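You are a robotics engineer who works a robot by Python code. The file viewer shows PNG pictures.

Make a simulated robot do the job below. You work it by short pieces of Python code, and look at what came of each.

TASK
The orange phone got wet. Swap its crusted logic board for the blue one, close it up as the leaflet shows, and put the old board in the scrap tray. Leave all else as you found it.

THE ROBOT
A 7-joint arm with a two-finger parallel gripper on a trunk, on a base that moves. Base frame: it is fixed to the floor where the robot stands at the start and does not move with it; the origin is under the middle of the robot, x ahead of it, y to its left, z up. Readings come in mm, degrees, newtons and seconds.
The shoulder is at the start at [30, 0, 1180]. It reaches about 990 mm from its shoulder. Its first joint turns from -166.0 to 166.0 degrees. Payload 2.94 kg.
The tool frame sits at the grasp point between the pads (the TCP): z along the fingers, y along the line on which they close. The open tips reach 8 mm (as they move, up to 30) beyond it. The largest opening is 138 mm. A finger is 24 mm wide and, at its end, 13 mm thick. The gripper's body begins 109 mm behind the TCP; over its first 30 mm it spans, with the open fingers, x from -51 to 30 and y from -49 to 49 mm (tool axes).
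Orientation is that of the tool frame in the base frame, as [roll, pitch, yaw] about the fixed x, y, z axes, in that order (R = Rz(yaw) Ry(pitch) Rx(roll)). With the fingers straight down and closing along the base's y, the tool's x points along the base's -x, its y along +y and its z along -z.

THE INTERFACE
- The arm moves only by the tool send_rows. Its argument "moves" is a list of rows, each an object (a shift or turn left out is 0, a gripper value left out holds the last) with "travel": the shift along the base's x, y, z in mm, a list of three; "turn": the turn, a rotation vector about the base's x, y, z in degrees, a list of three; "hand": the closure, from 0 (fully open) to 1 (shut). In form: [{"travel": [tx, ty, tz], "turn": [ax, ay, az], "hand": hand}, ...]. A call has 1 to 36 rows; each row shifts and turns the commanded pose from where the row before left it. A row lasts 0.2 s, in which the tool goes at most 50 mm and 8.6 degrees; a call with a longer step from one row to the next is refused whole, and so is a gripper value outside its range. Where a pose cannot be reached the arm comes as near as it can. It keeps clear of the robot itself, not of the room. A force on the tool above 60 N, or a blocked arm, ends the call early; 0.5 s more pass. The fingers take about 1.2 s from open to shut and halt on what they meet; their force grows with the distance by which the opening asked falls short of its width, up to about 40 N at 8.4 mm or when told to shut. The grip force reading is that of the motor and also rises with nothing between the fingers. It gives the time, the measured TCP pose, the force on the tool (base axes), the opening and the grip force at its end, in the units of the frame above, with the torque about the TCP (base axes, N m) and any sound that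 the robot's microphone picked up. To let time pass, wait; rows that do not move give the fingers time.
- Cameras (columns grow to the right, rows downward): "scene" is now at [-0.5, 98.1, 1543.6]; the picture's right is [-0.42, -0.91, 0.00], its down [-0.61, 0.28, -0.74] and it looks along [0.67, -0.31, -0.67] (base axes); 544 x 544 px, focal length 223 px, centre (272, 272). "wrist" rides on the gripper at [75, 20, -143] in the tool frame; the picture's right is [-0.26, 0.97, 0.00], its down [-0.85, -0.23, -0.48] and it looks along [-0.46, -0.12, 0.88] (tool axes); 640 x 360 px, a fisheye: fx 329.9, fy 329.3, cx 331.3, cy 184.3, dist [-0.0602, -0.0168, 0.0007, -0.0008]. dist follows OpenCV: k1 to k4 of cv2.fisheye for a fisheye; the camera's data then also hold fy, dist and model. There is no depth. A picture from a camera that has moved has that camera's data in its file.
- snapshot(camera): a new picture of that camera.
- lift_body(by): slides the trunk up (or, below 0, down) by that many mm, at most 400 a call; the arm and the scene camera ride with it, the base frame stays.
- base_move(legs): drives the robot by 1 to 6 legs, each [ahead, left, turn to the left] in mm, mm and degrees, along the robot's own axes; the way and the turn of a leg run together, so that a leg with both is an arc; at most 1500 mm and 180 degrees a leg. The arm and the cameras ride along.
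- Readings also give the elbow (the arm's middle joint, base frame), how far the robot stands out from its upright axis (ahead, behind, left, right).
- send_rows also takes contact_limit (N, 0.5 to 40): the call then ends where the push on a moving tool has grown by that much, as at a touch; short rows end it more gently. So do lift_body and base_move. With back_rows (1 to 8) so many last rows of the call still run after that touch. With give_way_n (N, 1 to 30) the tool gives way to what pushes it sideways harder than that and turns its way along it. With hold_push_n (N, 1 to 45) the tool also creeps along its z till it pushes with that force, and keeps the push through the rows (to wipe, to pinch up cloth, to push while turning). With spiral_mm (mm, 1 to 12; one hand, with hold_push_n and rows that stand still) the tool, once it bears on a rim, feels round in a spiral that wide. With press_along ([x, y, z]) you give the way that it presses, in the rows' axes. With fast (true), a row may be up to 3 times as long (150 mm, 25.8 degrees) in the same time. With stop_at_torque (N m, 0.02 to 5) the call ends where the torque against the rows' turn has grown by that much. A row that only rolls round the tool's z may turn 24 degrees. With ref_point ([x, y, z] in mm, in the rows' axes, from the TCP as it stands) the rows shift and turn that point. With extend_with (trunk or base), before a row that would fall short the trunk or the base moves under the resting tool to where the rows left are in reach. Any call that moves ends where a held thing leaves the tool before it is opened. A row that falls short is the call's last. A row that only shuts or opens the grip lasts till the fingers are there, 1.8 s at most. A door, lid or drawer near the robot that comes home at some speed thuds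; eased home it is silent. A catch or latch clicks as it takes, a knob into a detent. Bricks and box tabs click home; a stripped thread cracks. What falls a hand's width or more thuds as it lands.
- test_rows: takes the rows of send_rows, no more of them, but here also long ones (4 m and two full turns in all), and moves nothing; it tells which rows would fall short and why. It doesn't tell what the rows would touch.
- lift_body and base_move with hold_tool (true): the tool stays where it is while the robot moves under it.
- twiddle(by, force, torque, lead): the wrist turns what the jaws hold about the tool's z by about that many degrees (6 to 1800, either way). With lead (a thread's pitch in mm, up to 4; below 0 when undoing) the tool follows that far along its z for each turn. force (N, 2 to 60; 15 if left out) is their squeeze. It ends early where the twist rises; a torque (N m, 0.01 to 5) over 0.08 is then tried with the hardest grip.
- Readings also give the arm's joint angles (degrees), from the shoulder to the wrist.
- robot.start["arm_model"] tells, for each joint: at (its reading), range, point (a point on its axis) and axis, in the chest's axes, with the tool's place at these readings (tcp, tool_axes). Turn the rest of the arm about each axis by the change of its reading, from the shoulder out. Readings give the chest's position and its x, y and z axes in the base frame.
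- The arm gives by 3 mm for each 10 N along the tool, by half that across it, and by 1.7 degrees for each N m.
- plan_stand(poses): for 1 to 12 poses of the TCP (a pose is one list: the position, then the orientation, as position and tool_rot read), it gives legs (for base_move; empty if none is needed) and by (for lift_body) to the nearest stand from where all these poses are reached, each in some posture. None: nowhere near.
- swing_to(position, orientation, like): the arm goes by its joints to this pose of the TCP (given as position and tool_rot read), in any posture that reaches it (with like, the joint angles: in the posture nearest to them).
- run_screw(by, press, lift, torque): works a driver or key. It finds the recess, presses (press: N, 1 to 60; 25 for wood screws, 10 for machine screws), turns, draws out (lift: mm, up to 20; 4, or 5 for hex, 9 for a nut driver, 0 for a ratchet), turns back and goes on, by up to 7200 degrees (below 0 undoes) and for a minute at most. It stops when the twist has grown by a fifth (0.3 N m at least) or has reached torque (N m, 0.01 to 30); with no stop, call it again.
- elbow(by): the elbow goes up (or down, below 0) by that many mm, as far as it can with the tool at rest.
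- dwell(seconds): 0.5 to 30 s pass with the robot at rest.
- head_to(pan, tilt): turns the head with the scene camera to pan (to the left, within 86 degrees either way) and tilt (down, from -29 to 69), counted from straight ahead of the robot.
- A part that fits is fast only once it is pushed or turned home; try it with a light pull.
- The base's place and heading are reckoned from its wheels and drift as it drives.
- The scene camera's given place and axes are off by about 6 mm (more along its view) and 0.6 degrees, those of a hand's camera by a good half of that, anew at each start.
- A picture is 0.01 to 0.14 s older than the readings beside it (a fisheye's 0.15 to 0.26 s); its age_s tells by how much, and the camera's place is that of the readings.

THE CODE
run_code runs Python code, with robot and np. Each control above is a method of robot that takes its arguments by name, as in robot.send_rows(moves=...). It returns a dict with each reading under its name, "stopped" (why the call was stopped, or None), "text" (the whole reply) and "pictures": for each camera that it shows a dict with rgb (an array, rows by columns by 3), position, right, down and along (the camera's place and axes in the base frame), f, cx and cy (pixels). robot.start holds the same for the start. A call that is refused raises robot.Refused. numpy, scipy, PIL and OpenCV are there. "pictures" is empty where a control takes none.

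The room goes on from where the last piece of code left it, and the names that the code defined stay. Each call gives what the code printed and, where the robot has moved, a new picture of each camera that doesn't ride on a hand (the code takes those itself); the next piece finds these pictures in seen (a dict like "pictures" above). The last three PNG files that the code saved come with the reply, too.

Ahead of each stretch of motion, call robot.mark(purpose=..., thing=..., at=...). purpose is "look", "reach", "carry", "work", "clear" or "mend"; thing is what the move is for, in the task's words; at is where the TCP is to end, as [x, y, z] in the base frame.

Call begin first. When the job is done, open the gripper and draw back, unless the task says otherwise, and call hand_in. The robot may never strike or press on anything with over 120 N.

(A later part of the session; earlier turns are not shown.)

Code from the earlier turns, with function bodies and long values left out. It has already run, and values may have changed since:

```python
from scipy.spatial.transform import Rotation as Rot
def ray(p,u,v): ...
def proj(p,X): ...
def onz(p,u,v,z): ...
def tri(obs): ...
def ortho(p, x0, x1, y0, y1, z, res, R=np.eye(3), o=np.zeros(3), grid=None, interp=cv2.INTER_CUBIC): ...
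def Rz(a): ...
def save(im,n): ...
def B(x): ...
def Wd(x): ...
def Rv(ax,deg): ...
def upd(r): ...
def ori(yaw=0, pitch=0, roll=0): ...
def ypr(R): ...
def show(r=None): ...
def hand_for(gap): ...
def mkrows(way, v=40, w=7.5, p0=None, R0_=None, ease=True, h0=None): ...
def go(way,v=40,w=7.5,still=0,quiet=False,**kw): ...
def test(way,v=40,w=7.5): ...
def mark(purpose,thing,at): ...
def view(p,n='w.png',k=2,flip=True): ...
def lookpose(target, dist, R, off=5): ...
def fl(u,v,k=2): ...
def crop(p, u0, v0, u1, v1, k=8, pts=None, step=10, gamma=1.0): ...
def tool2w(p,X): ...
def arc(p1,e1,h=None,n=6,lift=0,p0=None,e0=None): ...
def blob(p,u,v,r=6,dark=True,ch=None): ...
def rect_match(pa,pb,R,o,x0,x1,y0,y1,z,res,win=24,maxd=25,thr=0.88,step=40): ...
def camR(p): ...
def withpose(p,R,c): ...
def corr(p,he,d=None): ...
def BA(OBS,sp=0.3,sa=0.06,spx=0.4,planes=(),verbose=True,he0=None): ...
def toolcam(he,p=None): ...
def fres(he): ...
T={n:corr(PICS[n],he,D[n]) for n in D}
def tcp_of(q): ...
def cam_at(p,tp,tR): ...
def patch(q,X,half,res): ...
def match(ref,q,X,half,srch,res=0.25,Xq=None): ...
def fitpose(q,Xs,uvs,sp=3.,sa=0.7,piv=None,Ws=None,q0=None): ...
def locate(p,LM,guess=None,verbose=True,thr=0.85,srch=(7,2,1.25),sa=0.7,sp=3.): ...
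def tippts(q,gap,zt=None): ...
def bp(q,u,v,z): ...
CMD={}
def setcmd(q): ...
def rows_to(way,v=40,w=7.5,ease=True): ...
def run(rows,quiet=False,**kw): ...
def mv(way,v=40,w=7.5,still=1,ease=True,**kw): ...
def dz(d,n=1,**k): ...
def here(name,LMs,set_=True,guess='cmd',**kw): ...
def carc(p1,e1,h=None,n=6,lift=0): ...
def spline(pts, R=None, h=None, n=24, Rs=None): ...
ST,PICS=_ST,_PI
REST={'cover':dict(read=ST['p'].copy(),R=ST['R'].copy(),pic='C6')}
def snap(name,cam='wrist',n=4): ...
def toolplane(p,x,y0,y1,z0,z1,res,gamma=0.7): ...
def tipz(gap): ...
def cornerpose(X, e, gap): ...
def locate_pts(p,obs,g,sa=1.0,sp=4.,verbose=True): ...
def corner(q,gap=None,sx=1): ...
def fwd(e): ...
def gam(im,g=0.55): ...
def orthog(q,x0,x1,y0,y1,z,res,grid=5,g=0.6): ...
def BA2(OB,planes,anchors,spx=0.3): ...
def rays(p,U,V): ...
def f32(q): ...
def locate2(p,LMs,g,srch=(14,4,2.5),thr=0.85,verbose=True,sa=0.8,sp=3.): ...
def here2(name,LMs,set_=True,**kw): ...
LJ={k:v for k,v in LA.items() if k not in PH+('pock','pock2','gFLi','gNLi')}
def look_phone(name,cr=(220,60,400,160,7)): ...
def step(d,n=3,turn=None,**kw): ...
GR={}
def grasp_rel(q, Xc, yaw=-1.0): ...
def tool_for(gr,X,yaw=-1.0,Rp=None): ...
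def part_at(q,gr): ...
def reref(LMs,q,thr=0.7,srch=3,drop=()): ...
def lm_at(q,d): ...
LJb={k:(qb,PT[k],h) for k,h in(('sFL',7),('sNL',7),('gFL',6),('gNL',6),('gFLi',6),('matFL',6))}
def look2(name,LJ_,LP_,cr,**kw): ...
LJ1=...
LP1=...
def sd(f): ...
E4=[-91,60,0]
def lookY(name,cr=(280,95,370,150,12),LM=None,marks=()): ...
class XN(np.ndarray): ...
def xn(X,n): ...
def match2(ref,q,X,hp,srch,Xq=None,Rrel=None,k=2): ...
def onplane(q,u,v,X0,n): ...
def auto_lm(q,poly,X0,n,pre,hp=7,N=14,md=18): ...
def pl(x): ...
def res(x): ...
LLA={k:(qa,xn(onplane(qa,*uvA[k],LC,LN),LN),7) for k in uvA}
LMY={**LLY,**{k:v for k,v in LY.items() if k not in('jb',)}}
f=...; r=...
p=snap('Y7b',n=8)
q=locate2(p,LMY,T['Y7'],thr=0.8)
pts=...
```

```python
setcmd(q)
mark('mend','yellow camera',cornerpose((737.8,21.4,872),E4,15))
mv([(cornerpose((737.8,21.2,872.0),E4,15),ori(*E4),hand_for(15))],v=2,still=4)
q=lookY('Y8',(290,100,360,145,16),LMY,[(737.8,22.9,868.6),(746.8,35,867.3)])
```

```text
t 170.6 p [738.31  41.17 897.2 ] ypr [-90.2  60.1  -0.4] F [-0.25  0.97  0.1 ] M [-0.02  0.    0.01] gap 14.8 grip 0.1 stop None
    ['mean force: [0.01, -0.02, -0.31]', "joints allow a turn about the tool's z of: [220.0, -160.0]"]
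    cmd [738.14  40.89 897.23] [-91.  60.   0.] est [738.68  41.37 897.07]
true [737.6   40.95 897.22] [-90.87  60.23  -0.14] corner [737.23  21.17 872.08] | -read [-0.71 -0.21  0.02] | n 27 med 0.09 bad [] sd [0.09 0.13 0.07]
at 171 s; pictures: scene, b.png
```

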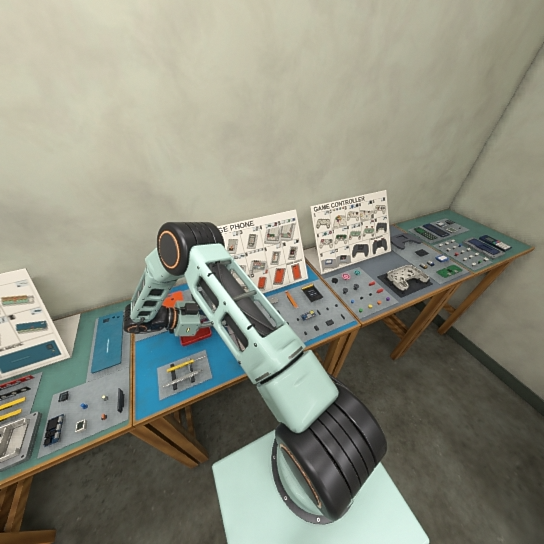

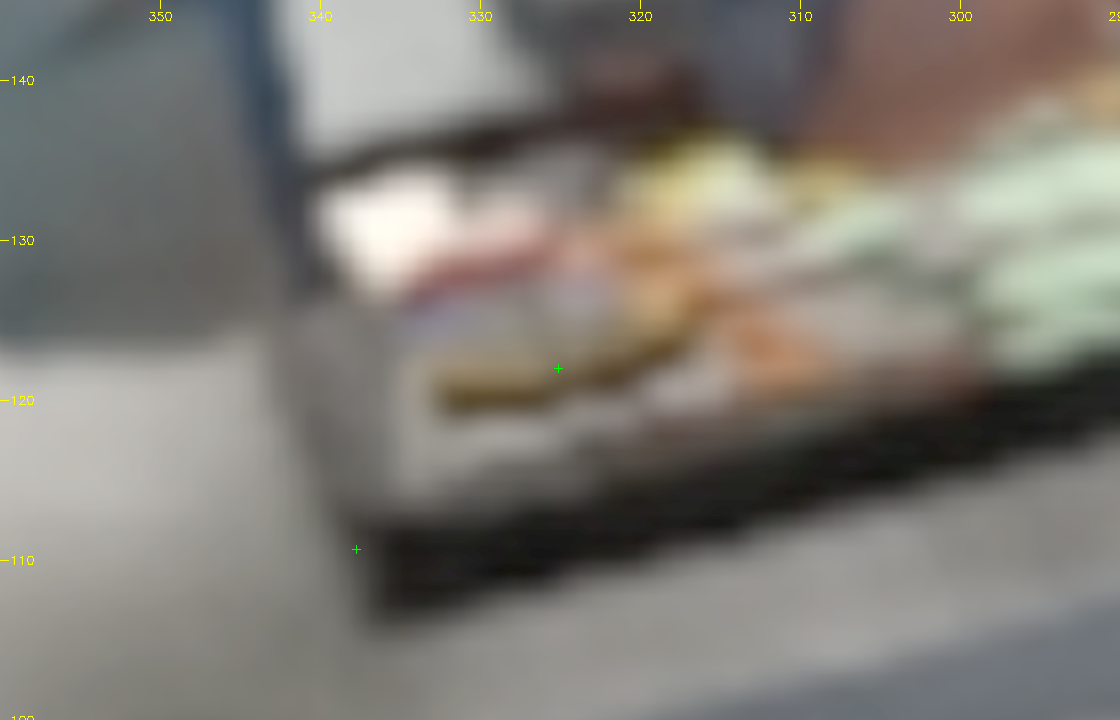

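```python
setcmd(q)
mark('reach','yellow camera',cornerpose((737.0,21.4,867.4),E4,10.5))
rows=[dict(travel=list(Wd(np.array([-0.2,0.1,-1.2])))) for _ in range(2)]+dz(-3.5,6)
r=run(rows,contact_limit=2,quiet=True); print(r['stopped'],ST['f'])
run([{'hand':hand_for(7.3)}],quiet=True)
f,h,r=step([0,0,0],1)
q=lookY('Y9',(290,105,360,150,16),LMY,[(737.3,22.9,868.6),(746.1,35,867.3)])
```

```text
stopped in row 7: the force on the tool changed by as much as was asked; the commanded pose now lies on the row's line, as far along as the tool got [-0.14 -0.24  0.1 ]
cmd [737.09  40.51 892.52] F [0.16 0.32 0.07] M [ 0.01 -0.04 -0.04] gap 9.7 grip 6.3 [] 
true [737.63  40.71 892.69] [-90.89  60.25  -0.15] corner [737.25  21.25 867.75] | -read [-0.17 -0.02  0.19] | n 27 med 0.13 bad ['tr'] sd [0.1  0.13 0.07]
at 174 s; pictures: scene, b.png
```

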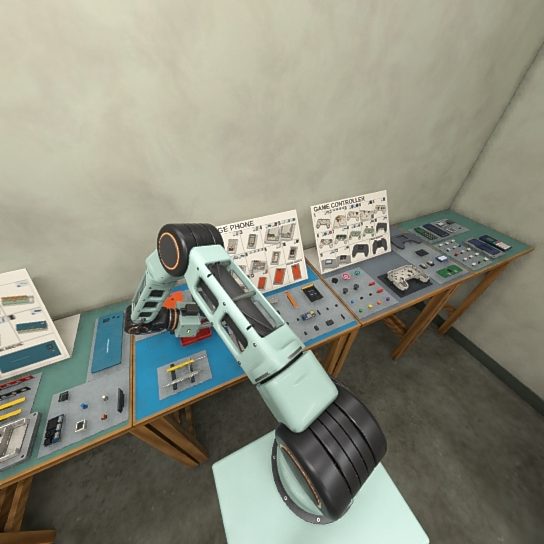

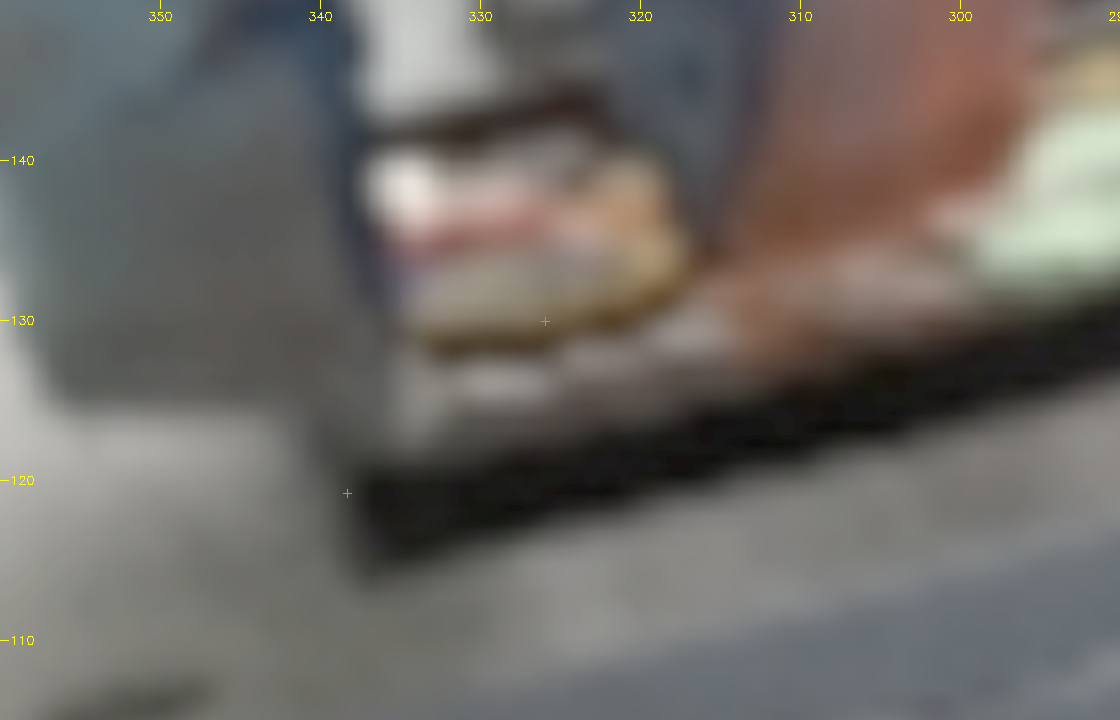

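```python
setcmd(q)
GR['yellow']=dict(pick_p=q['true_p'].copy(),pick_R=q['true_R'].copy(),pic='Y9',gap=9.7)
mark('carry','yellow camera',cornerpose((653,-110.5,863.5),E4,9.7))
run(dz(3,2)+dz(9,2)+[{},{}])
q=lookY('Y10',(280,95,370,150,13),{**LMY,**LJ},[(737.3,22.9,868.6),(746.1,35,867.3)])
```

```text
t 175.1 p [737.64  40.17 903.7 ] ypr [-90.3  60.1  -0.4] F [-0.22  0.46  0.2 ] M [0.02 0.01 0.02] gap 9.7 grip 6.5 stop None
    ['mean force: [-0.3, 0.3, 0.06]', "joints allow a turn about the tool's z of: [220.0, -160.0]"]
    cmd [737.63  40.71 904.69] [-90.89  60.25  -0.15] est [737.47  40.15 903.89]
true [737.64  40.42 904.92] [-90.97  60.2    0.11] corner [737.36  20.99 879.96] | -read [-0.    0.25  1.22] | n 37 med 0.08 bad [] sd [0.07 0.1  0.05]
at 175 s; pictures: scene, b.png
```

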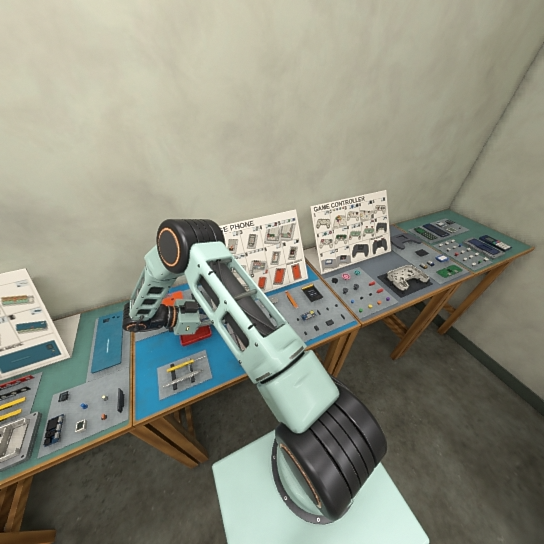

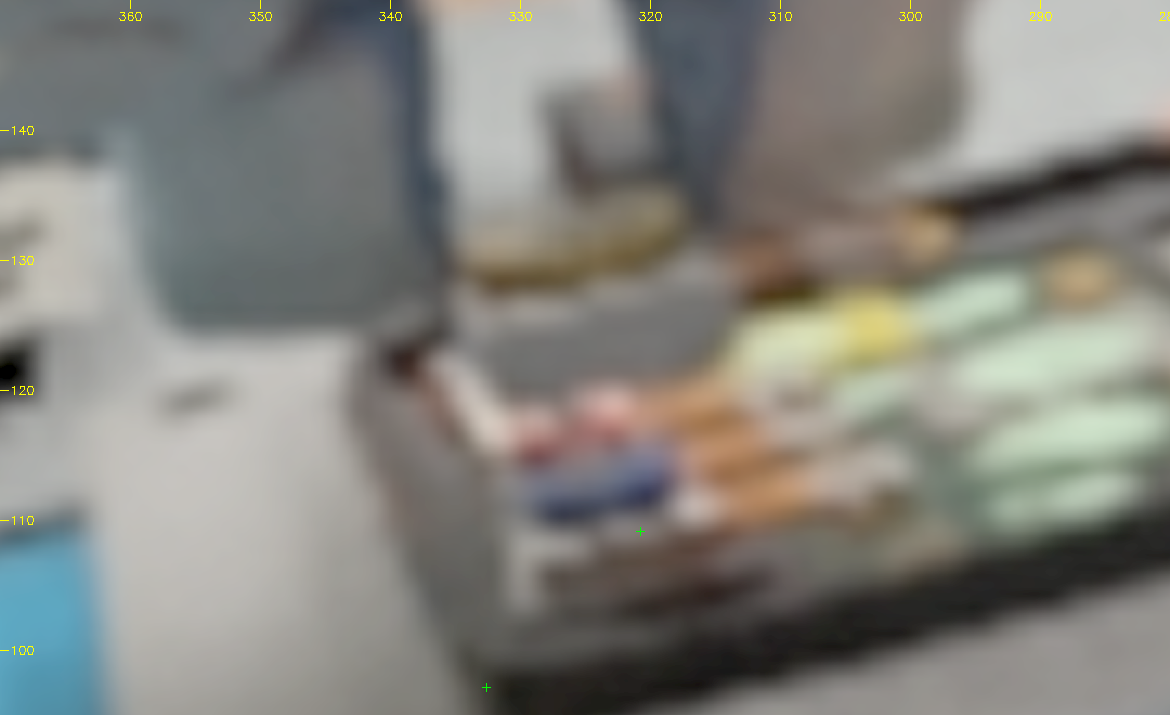

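```python
setcmd(q)
RY=CMD['R'].copy()
tgt=cornerpose((653.5,-110.6,867.5),E4,9.7)
mv(spline([CMD['p']+[-15,-30,8],tgt+[8,25,22],tgt],R=E4),v=40,still=3)
p=snap('Y11')
g=cam_at(p,ST['p']+CMD['dp'],CMD['dR']@ST['R'])
q=locate2(p,{**LLA,**LJb},g,thr=0.8); T['Y11']=q
view(p,'a.png')
pts=[proj(q,Wd(np.array([653+a*4.5,-109+b*5,858.8]))) for a in(1,-1) for b in(1,-1)]
save(crop(p,290,95,360,145,16,pts=pts,gamma=0.6),'b.png')
```

```text
t 176.8 p [652.42 -90.01 893.2 ] ypr [-89.9  59.9  -0.9] F [-0.61  0.36 -0.3 ] M [ 0.01 -0.05 -0.02] gap 9.7 grip 6.8 stop None
    ['mean force: [-0.05, 0.08, -0.26]', "joints allow a turn about the tool's z of: [180.0, -170.0]"]
    cmd [653.84 -91.26 892.53] [-91.  60.  -0.] est [652.42 -89.76 894.42]
true [646.63 -85.63 898.77] [-87.1   59.88  -4.33] corner [ 645.4  -104.94  873.74] | -read [-5.78  4.38  5.57] | n 9 med 0.42 bad ['la19'] sd [0.66 0.64 0.25]
at 177 s; pictures: scene, a.png, b.png
```

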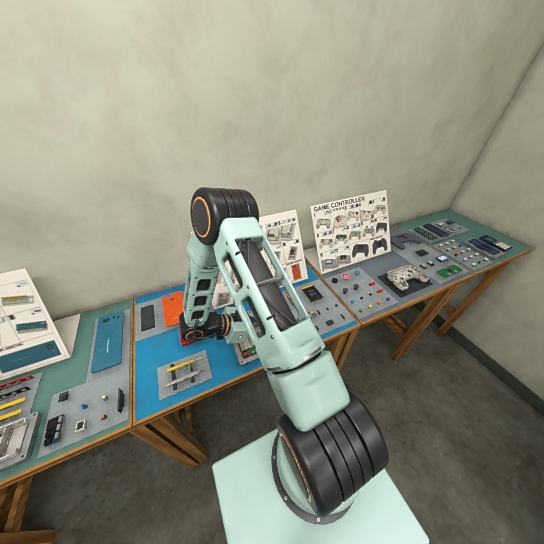

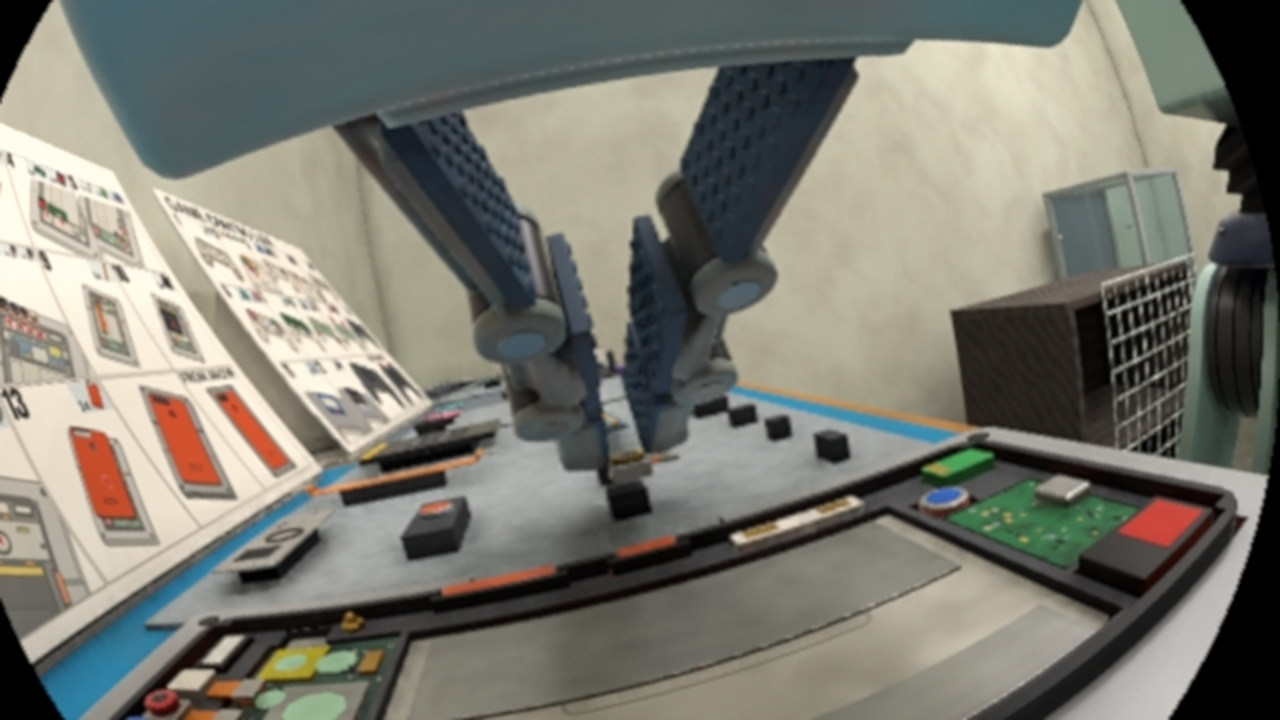

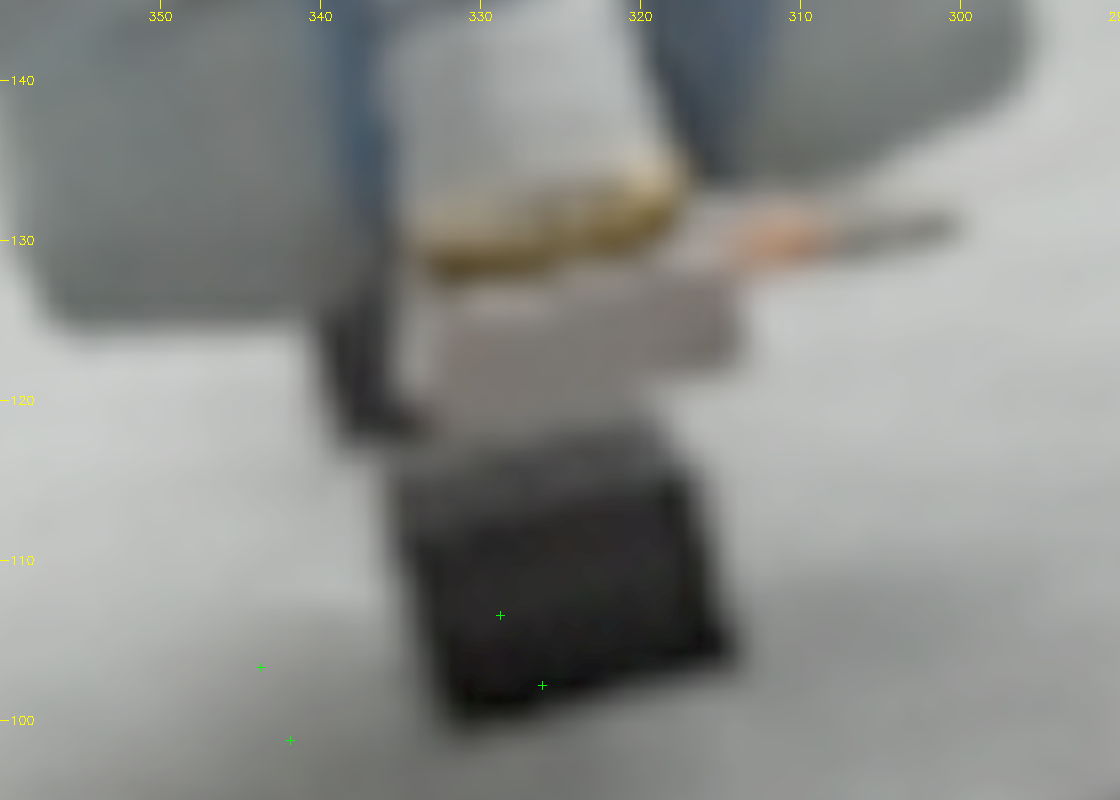

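```python
p=PICS['Y11']
g=cam_at(p,ST['p']+np.array([0,0.3,0.]),ori(-90.6,60,-0.5))
LR={**{k:v for k,v in LP1.items() if k not in('yl',)},**{k+'j':v for k,v in LJ1.items()},**LLA}
q=locate2(p,LR,g,thr=0.75,srch=(8,4,2.5)); T['Y11']=q
print(list(q['obs']))
pts=[proj(q,Wd(np.array([653+a*4.5,-109+b*5,858.8]))) for a in(1,-1) for b in(1,-1)]+[proj(q,Wd(np.array([653+a*4.5,-104,850.8]))) for a in(1,-1)]
save(crop(p,290,95,360,145,16,pts=pts,gamma=0.6),'b.png')
save(crop(p,425,0,580,65,8,gamma=0.5),'a.png')
```

```text
true [651.87 -89.08 891.94] [-90.34  60.14  -0.92] corner [ 651.28 -108.48  866.96] | -read [-0.55  0.93 -1.26] | n 16 med 0.29 bad ['red', 'usb'] sd [0.15 0.18 0.13]
['wc', 'ear', 'yel', 'vib', 'sim', 'plj', 'la1', 'la4', 'la7', 'la12', 'la15', 'la18', 'la19', 'la20']
at 177 s; pictures: b.png, a.png
```

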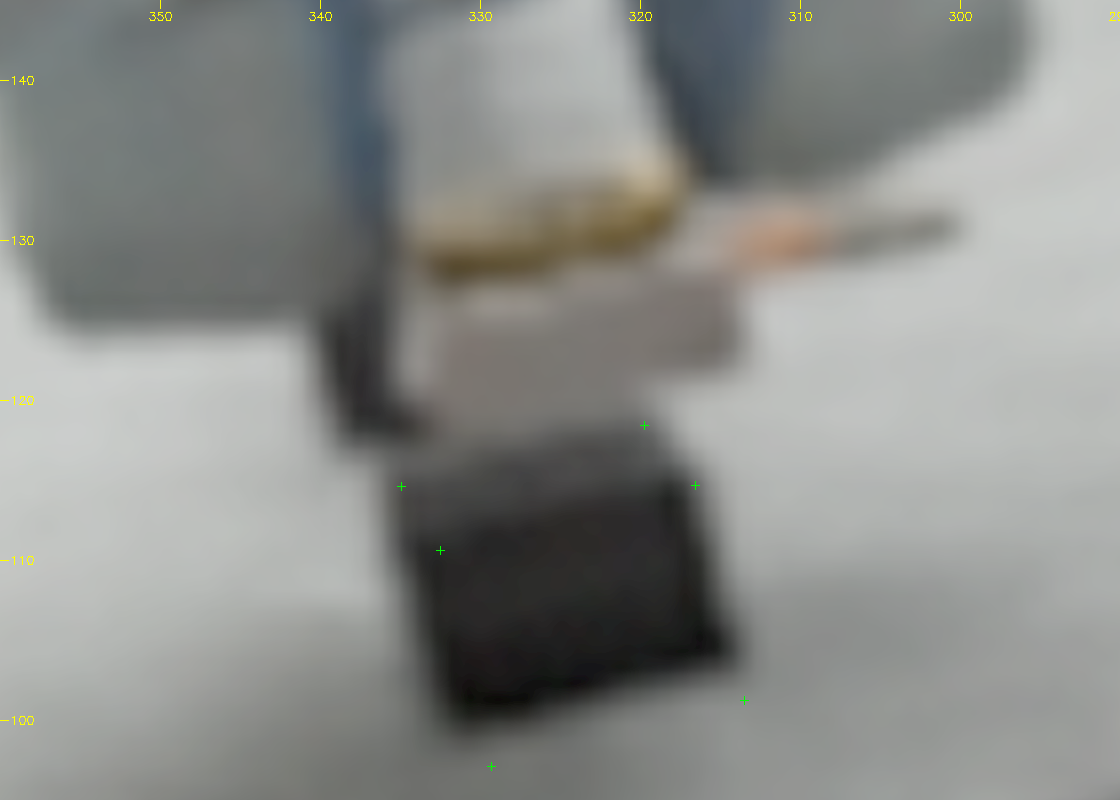

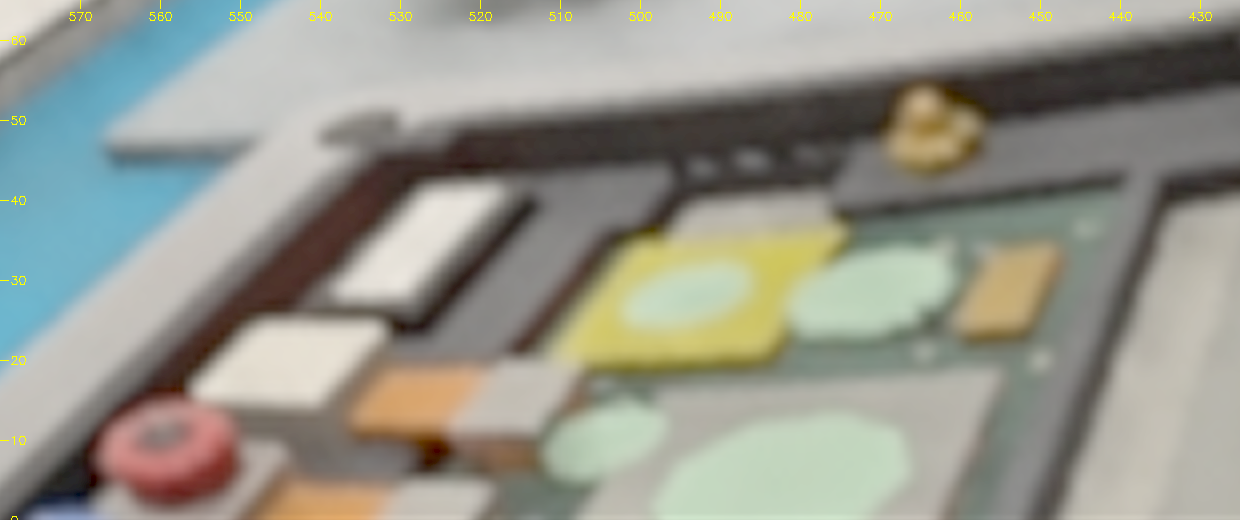

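```python
setcmd(q)
mv([(cornerpose((653.6,-110.8,865.0),E4,9.7),ori(*E4),None)],v=2.5,still=0)
r=run(dz(-4.2,7),contact_limit=1.5,quiet=True); print(r['stopped'],ST['f'])
f,h,r=step([0,0,0],1)
def lookR(name,LM,cr=(290,95,360,145,16),pts3=(),thr=0.75,srch=(8,4,2.5)):
    p=snap(name)
    g=cam_at(p,ST['p']+CMD['dp'],CMD['dR']@ST['R'])
    q=locate2(p,LM,g,thr=thr,srch=srch); T[name]=q
    save(crop(p,*cr,pts=[proj(q,Wd(np.array(x))) for x in pts3],gamma=0.6),'b.png')
    return q
q=lookR('Y12',LR,pts3=[(653+a*4.5,-109+b*5,858.8) for a in(1,-1) for b in(1,-1)])
```

```text
t 177.5 p [655.14 -94.16 890.7 ] ypr [-91.   59.7   0.3] F [-0.82 -0.01  0.4 ] M [ 0.02 -0.    0.  ] gap 9.7 grip 6.9 stop None
    ["joints allow a turn about the tool's z of: [180.0, -170.0]"]
    cmd [653.94 -91.46 890.03] [-91.  60.   0.] est [654.59 -93.23 889.44]
stopped in row 3: the force on the tool changed by as much as was asked; the commanded pose now lies on the row's line, as far along as the tool got [0.07 0.12 1.  ]
cmd [653.22 -91.93 888.24] F [-0.08 -0.2   0.25] M [0.02 0.01 0.03] gap 9.7 grip 6.8 [] 
true [654.59 -92.15 888.86] [-91.44  59.9    0.31] corner [ 654.26 -111.45  863.8 ] | -read [ 0.84  0.61 -0.64] | n 17 med 0.24 bad ['yel', 'red', 'usb'] sd [0.14 0.17 0.11]
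at 179 s; pictures: scene, b.png
```

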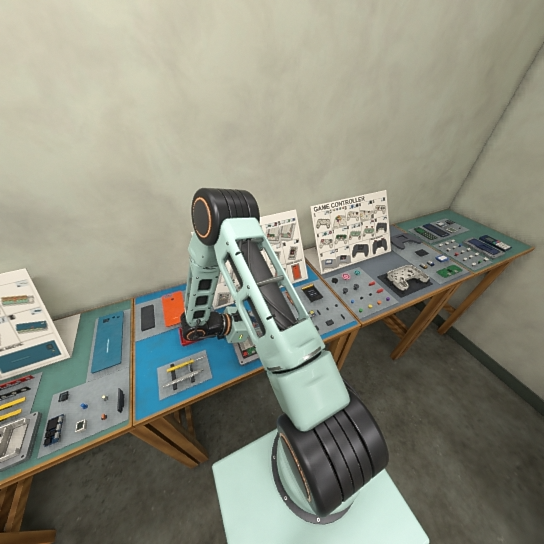

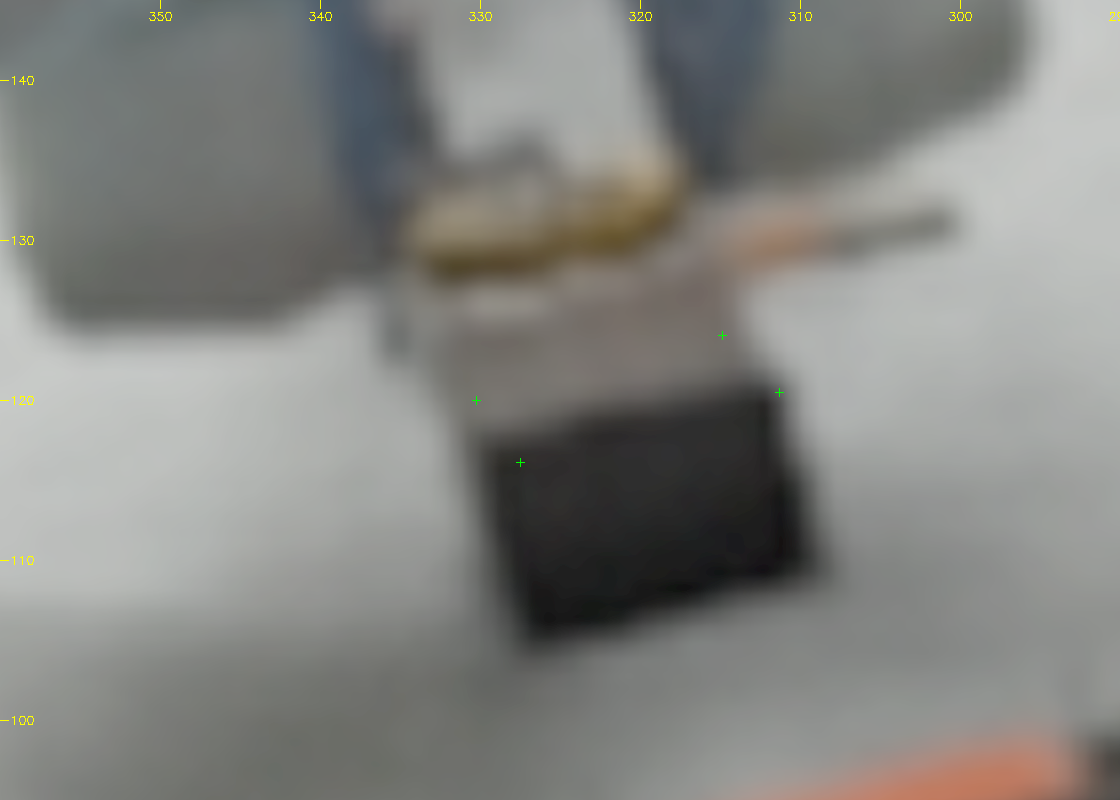

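```python
setcmd(q)
REST['yellow']=dict(read=ST['p'].copy(),R=ST['R'].copy(),true=q['true_p'].copy(),trueR=q['true_R'].copy(),pic='Y12')
mark('clear','yellow camera',CMD['p']+[0,0,8])
run([dict(travel=[0,0,-0.3]),{'hand':hand_for(15)}]+dz(8,2)+[{},{}],quiet=True)
q=lookR('Y13',LR,cr=(285,85,355,135,16),pts3=[(653+a*4.5,-109+b*5,858.8) for a in(1,-1) for b in(1,-1)])
```

```text
true [656.2  -92.15 896.57] [-91.58  59.96   0.33] corner [ 655.83 -111.83  871.33] | -read [ 0.47  0.31 -0.93] | n 18 med 0.44 bad ['r4j'] sd [0.15 0.18 0.15]
at 181 s; pictures: scene, b.png
```

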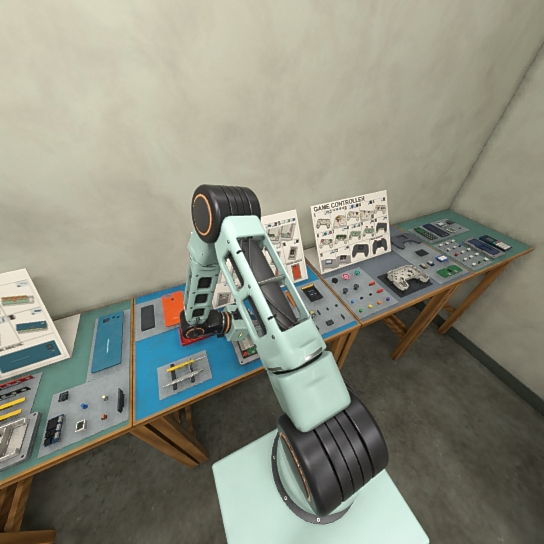

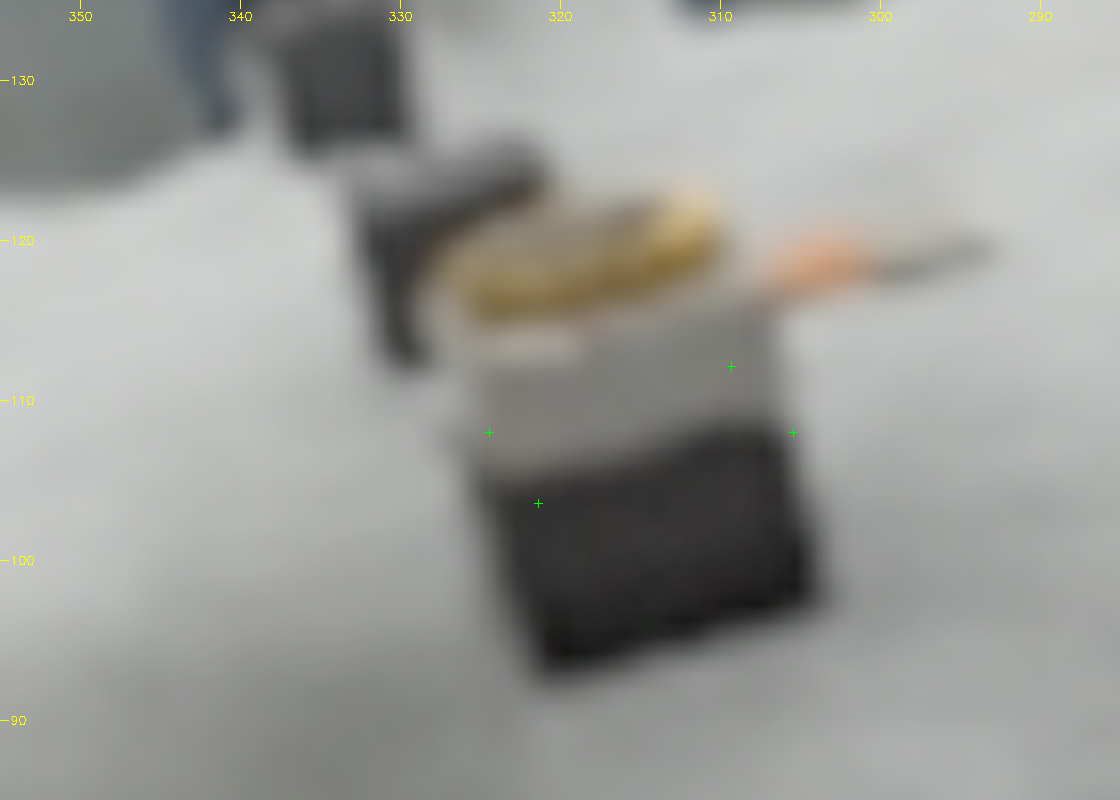

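```python
setcmd(q)
tgt=cornerpose((737.0,8.9,872.0),E4,12)
mark('reach','blue camera',cornerpose((737.0,8.9,867.3),E4,8.5))
mv(spline([CMD['p']+[8,20,18],tgt+[-10,-25,16],tgt+[0,1.5,0]],R=E4,h=hand_for(12)),v=40,still=3)
LMY2={**LMY,**LJ,**LLA}
q=lookY('U1',(290,100,360,145,16),LMY2,[(737.0,10.4,868.6),(746.1,35,867.3)])
```

```text
t 182.5 p [737.92  26.71 898.6 ] ypr [-90.5  59.6   0.1] F [ 1.33  0.04 -0.2 ] M [-0.02 -0.01 -0.01] gap 12.4 grip 0.0 stop None
    ['mean force: [0.03, 0.42, -0.18]', "joints allow a turn about the tool's z of: [220.0, -160.0]"]
    cmd [737.34  29.91 897.12] [-91.  60.  -0.] est [738.38  27.02 897.67]
true [737.62  28.07 898.88] [-91.1   59.78   0.21] corner [737.36   8.64 873.67] | -read [-0.3   1.36  0.28] | n 58 med 0.08 bad [] sd [0.05 0.09 0.04]
at 183 s; pictures: scene, b.png
```

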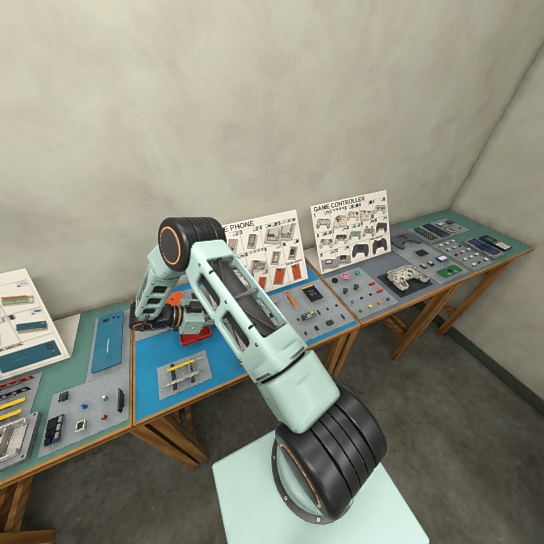

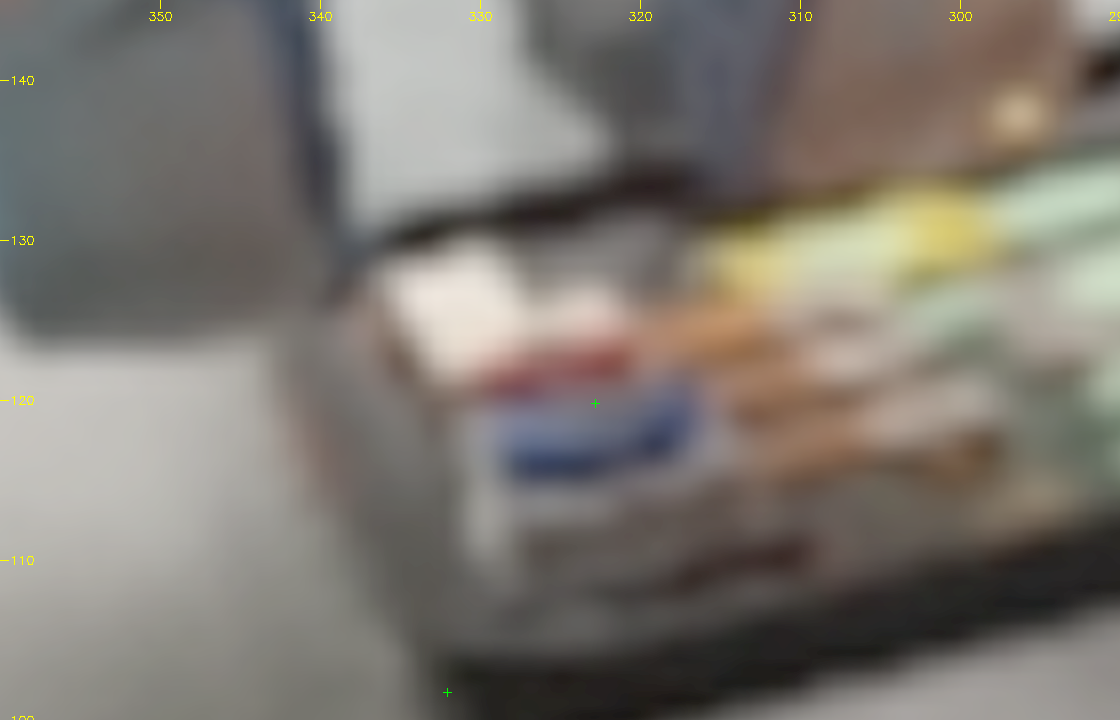

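```python
setcmd(q)
rows=[dict(travel=list(Wd(np.array([-0.2,0.1,-2.2])))) for _ in range(2)]
run(rows,quiet=True)
r=run(dz(-4.2,7),contact_limit=3,quiet=True); print(r['stopped'],ST['f'])
f,h,r=step([0,0,-1.2],1)
q=lookY('U2',(290,105,360,150,16),LMY2,[(737.0,10.4,868.6)])
```

```text
stopped in row 5: the force on the tool changed by as much as was asked; the commanded pose now lies on the row's line, as far along as the tool got [ 1.   -0.26  1.6 ]
cmd [738.01  30.14 892.18] F [ 1.46 -0.46  2.37] M [-0.06 -0.1   0.03] gap 12.4 grip 0.1 [] 
true [736.23  29.3  892.32] [-91.33  59.81   0.62] corner [736.1    9.85 867.12] | -read [-0.14  0.2   0.22] | n 58 med 0.1 bad ['r1', 'r3'] sd [0.06 0.1  0.04]
at 185 s; pictures: scene, b.png
```

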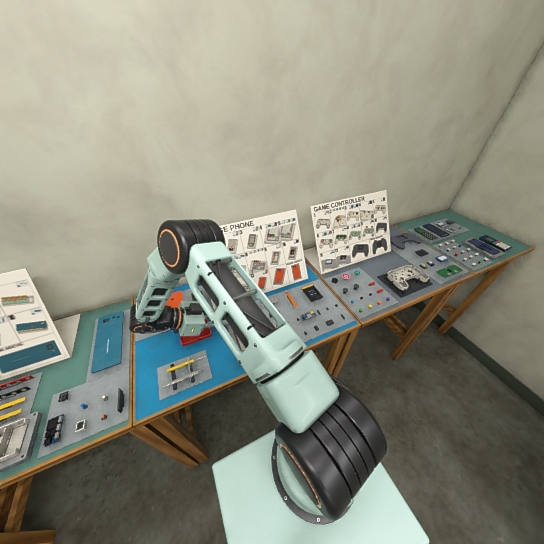

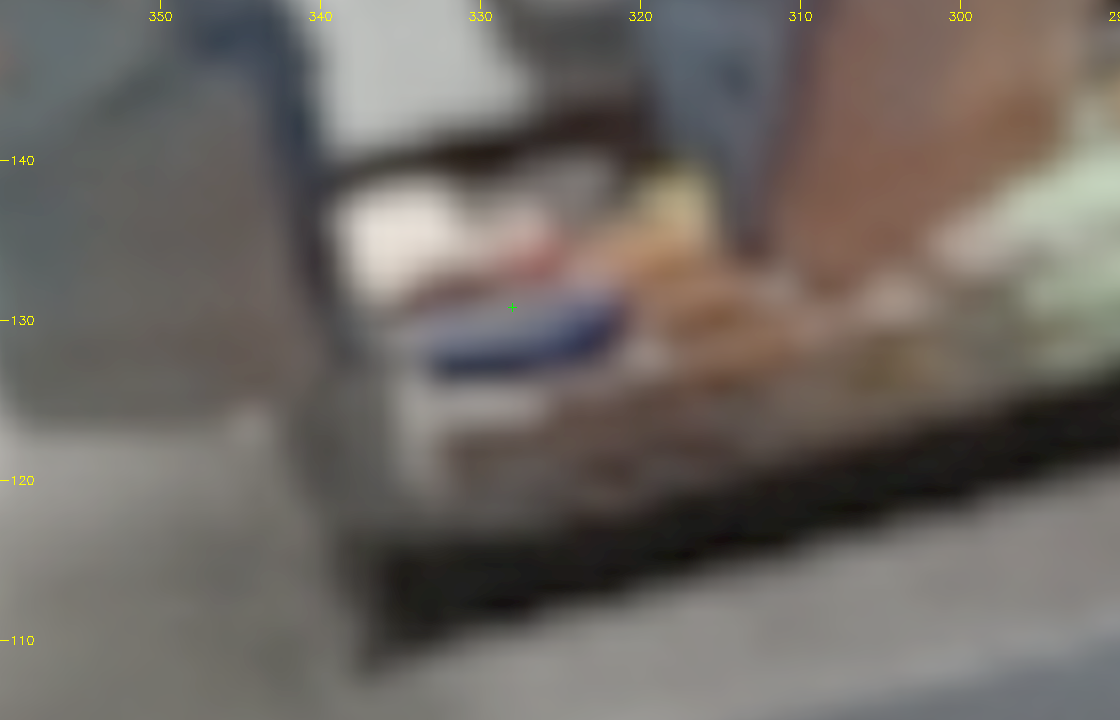

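```python
mark('work','blue camera',cornerpose((737.0,8.9,867.3),E4,8.5))
run([dict(travel=list(Wd(np.array([0,-1.6,0.])))),dict(travel=[0,0,-1.0]),{'hand':hand_for(3.5)}],quiet=True)
f,h,r=step([0,0,0],1)
q=lookY('U3',(290,105,360,150,16),LMY2,[(737.0,10.4,868.6)])
```

```text
cmd [738.01  28.54 891.18] F [2.49 0.62 5.03] M [-0.04 -0.06  0.04] gap 7.7 grip 16.7 [] 
true [736.99  27.67 891.47] [-91.65  59.89   1.2 ] corner [737.05   8.52 866.5 ] | -read [-0.43 -0.56  0.07] | n 54 med 0.1 bad [] sd [0.06 0.09 0.05]
at 187 s; pictures: scene, b.png
```

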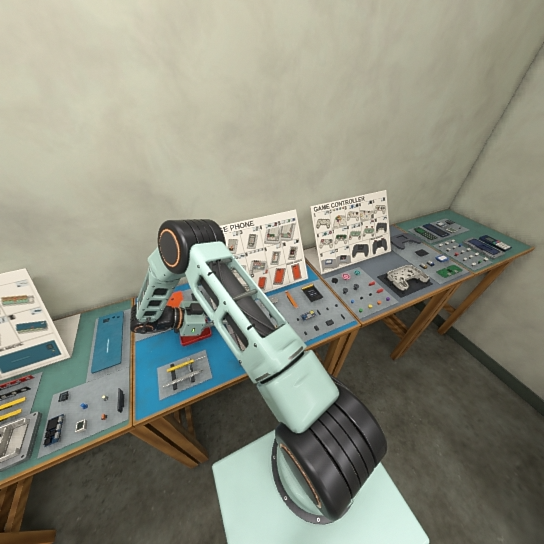

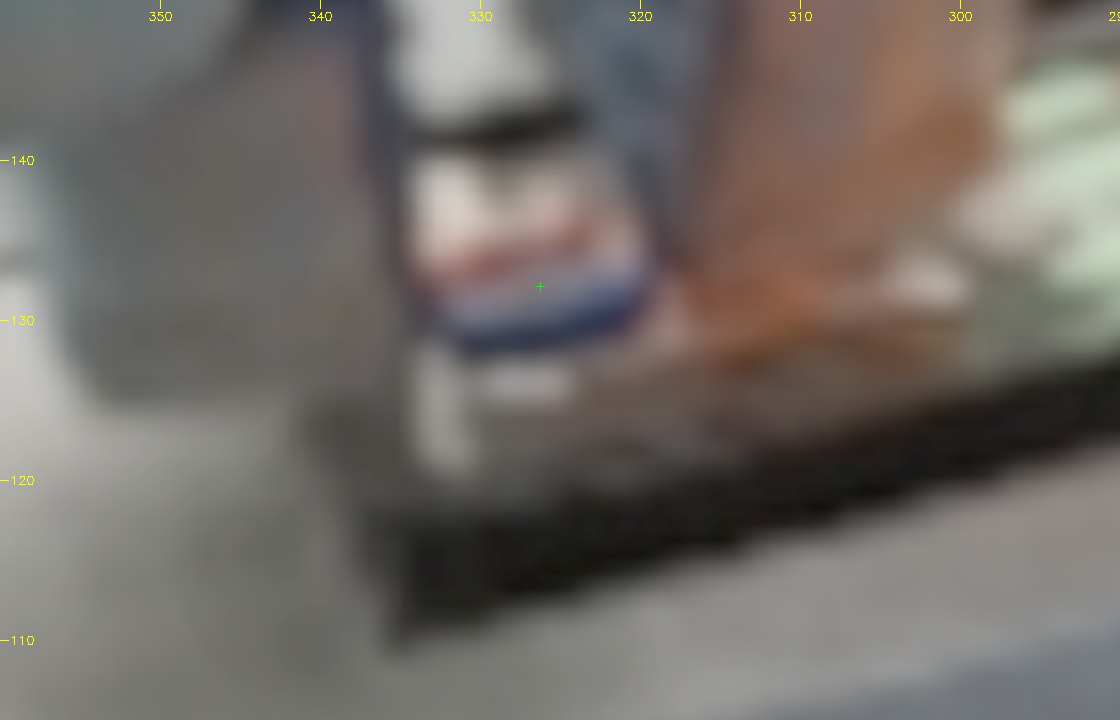

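```python
def rollabout(piv_off,deg,axis=(0,1,0),extra=(0,0,0),n=1):
    rv=np.array(axis,float)*deg
    d=(Rot.from_rotvec(np.radians(rv)).as_matrix()-np.eye(3))@(-np.array(piv_off))
    return step(d+np.array(extra),n,turn=rv)
piv=np.array([746.0,10.0,867.3])-q['true_p']; tot=0
for i in range(4):
    f,h,r=rollabout(piv,2.5); piv=Rot.from_rotvec(np.radians([0,2.5,0])).as_matrix()@piv; tot+=2.5
    if h or r['stopped'] or r['finger_gap']<6.5: break
print(tot)
q=lookY('U4',(290,105,360,150,16),LMY2,[(737.0,10.4,868.6)])
```

```text
cmd [739.08  28.54 891.55] F [2.51 1.07 2.54] M [-0.01 -0.09  0.06] gap 7.7 grip 17.0 [] 
cmd [740.15  28.54 891.87] F [2.61 1.09 3.24] M [-0.04 -0.07  0.05] gap 7.7 grip 16.3 [] 
cmd [741.04  28.44 893.68] F [ 3.1  -0.75  5.21] M [-0.04 -0.01  0.02] gap 2.3 grip 0.3 [] stopped in row 3: the held thing left the tool; the commanded pose is now the measured one
7.5
true [740.53  27.49 892.74] [-79.25  59.48 -13.31] corner [737.4    8.75 868.3 ] | -read [-0.8   0.42 -0.66] | n 53 med 0.08 bad [] sd [0.06 0.12 0.05]
at 189 s; pictures: scene, b.png
```

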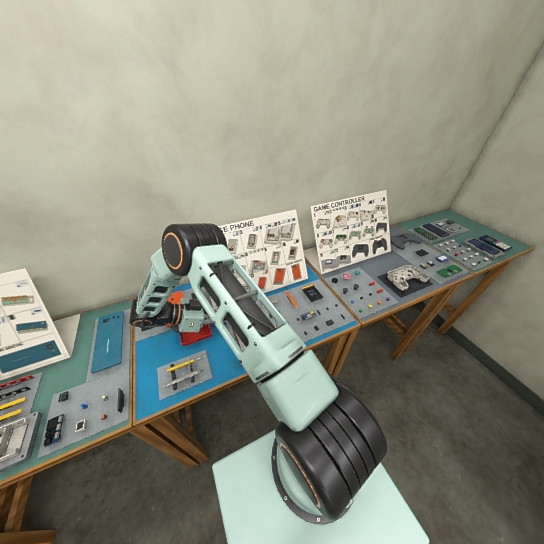

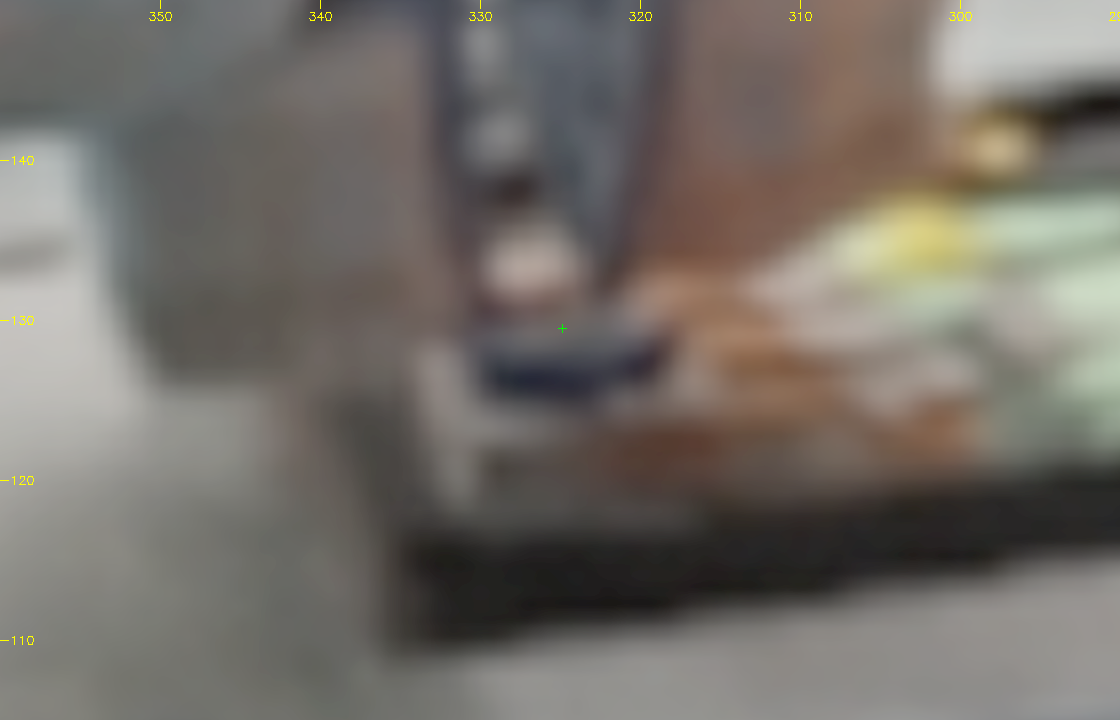

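```python
setcmd(q)
mark('mend','blue camera',cornerpose((737.0,8.9,867.0),E4,8.5))
mv([(cornerpose((737.2,8.8,870.2),[-85,60,-7],5),ori(-85,60,-7),None),(cornerpose((737.0,8.8,870.2),E4,11.5),ori(*E4),hand_for(11.5))],v=3,w=4,still=2)
q=lookY('U5',(290,105,360,150,16),LMY2,[(737.0,10.4,868.6)])
```

```text
t 190.4 p [737.47  28.04 896.  ] ypr [-89.9  59.9  -0.9] F [-0.55 -1.07  0.  ] M [-0.01 -0.    0.04] gap 11.6 grip 0.0 stop None
    ['mean force: [-0.66, 0.03, 0.02]', "joints allow a turn about the tool's z of: [220.0, -160.0]"]
    cmd [737.34  28.27 895.3 ] [-91.  60.   0.] est [736.67  28.46 895.34]
true [737.18  27.49 895.4 ] [-90.61  60.01  -0.57] corner [736.68   8.01 870.3 ] | -read [-0.29 -0.55 -0.6 ] | n 58 med 0.08 bad ['r1', 'r3'] sd [0.06 0.09 0.04]
at 190 s; pictures: scene, b.png
```

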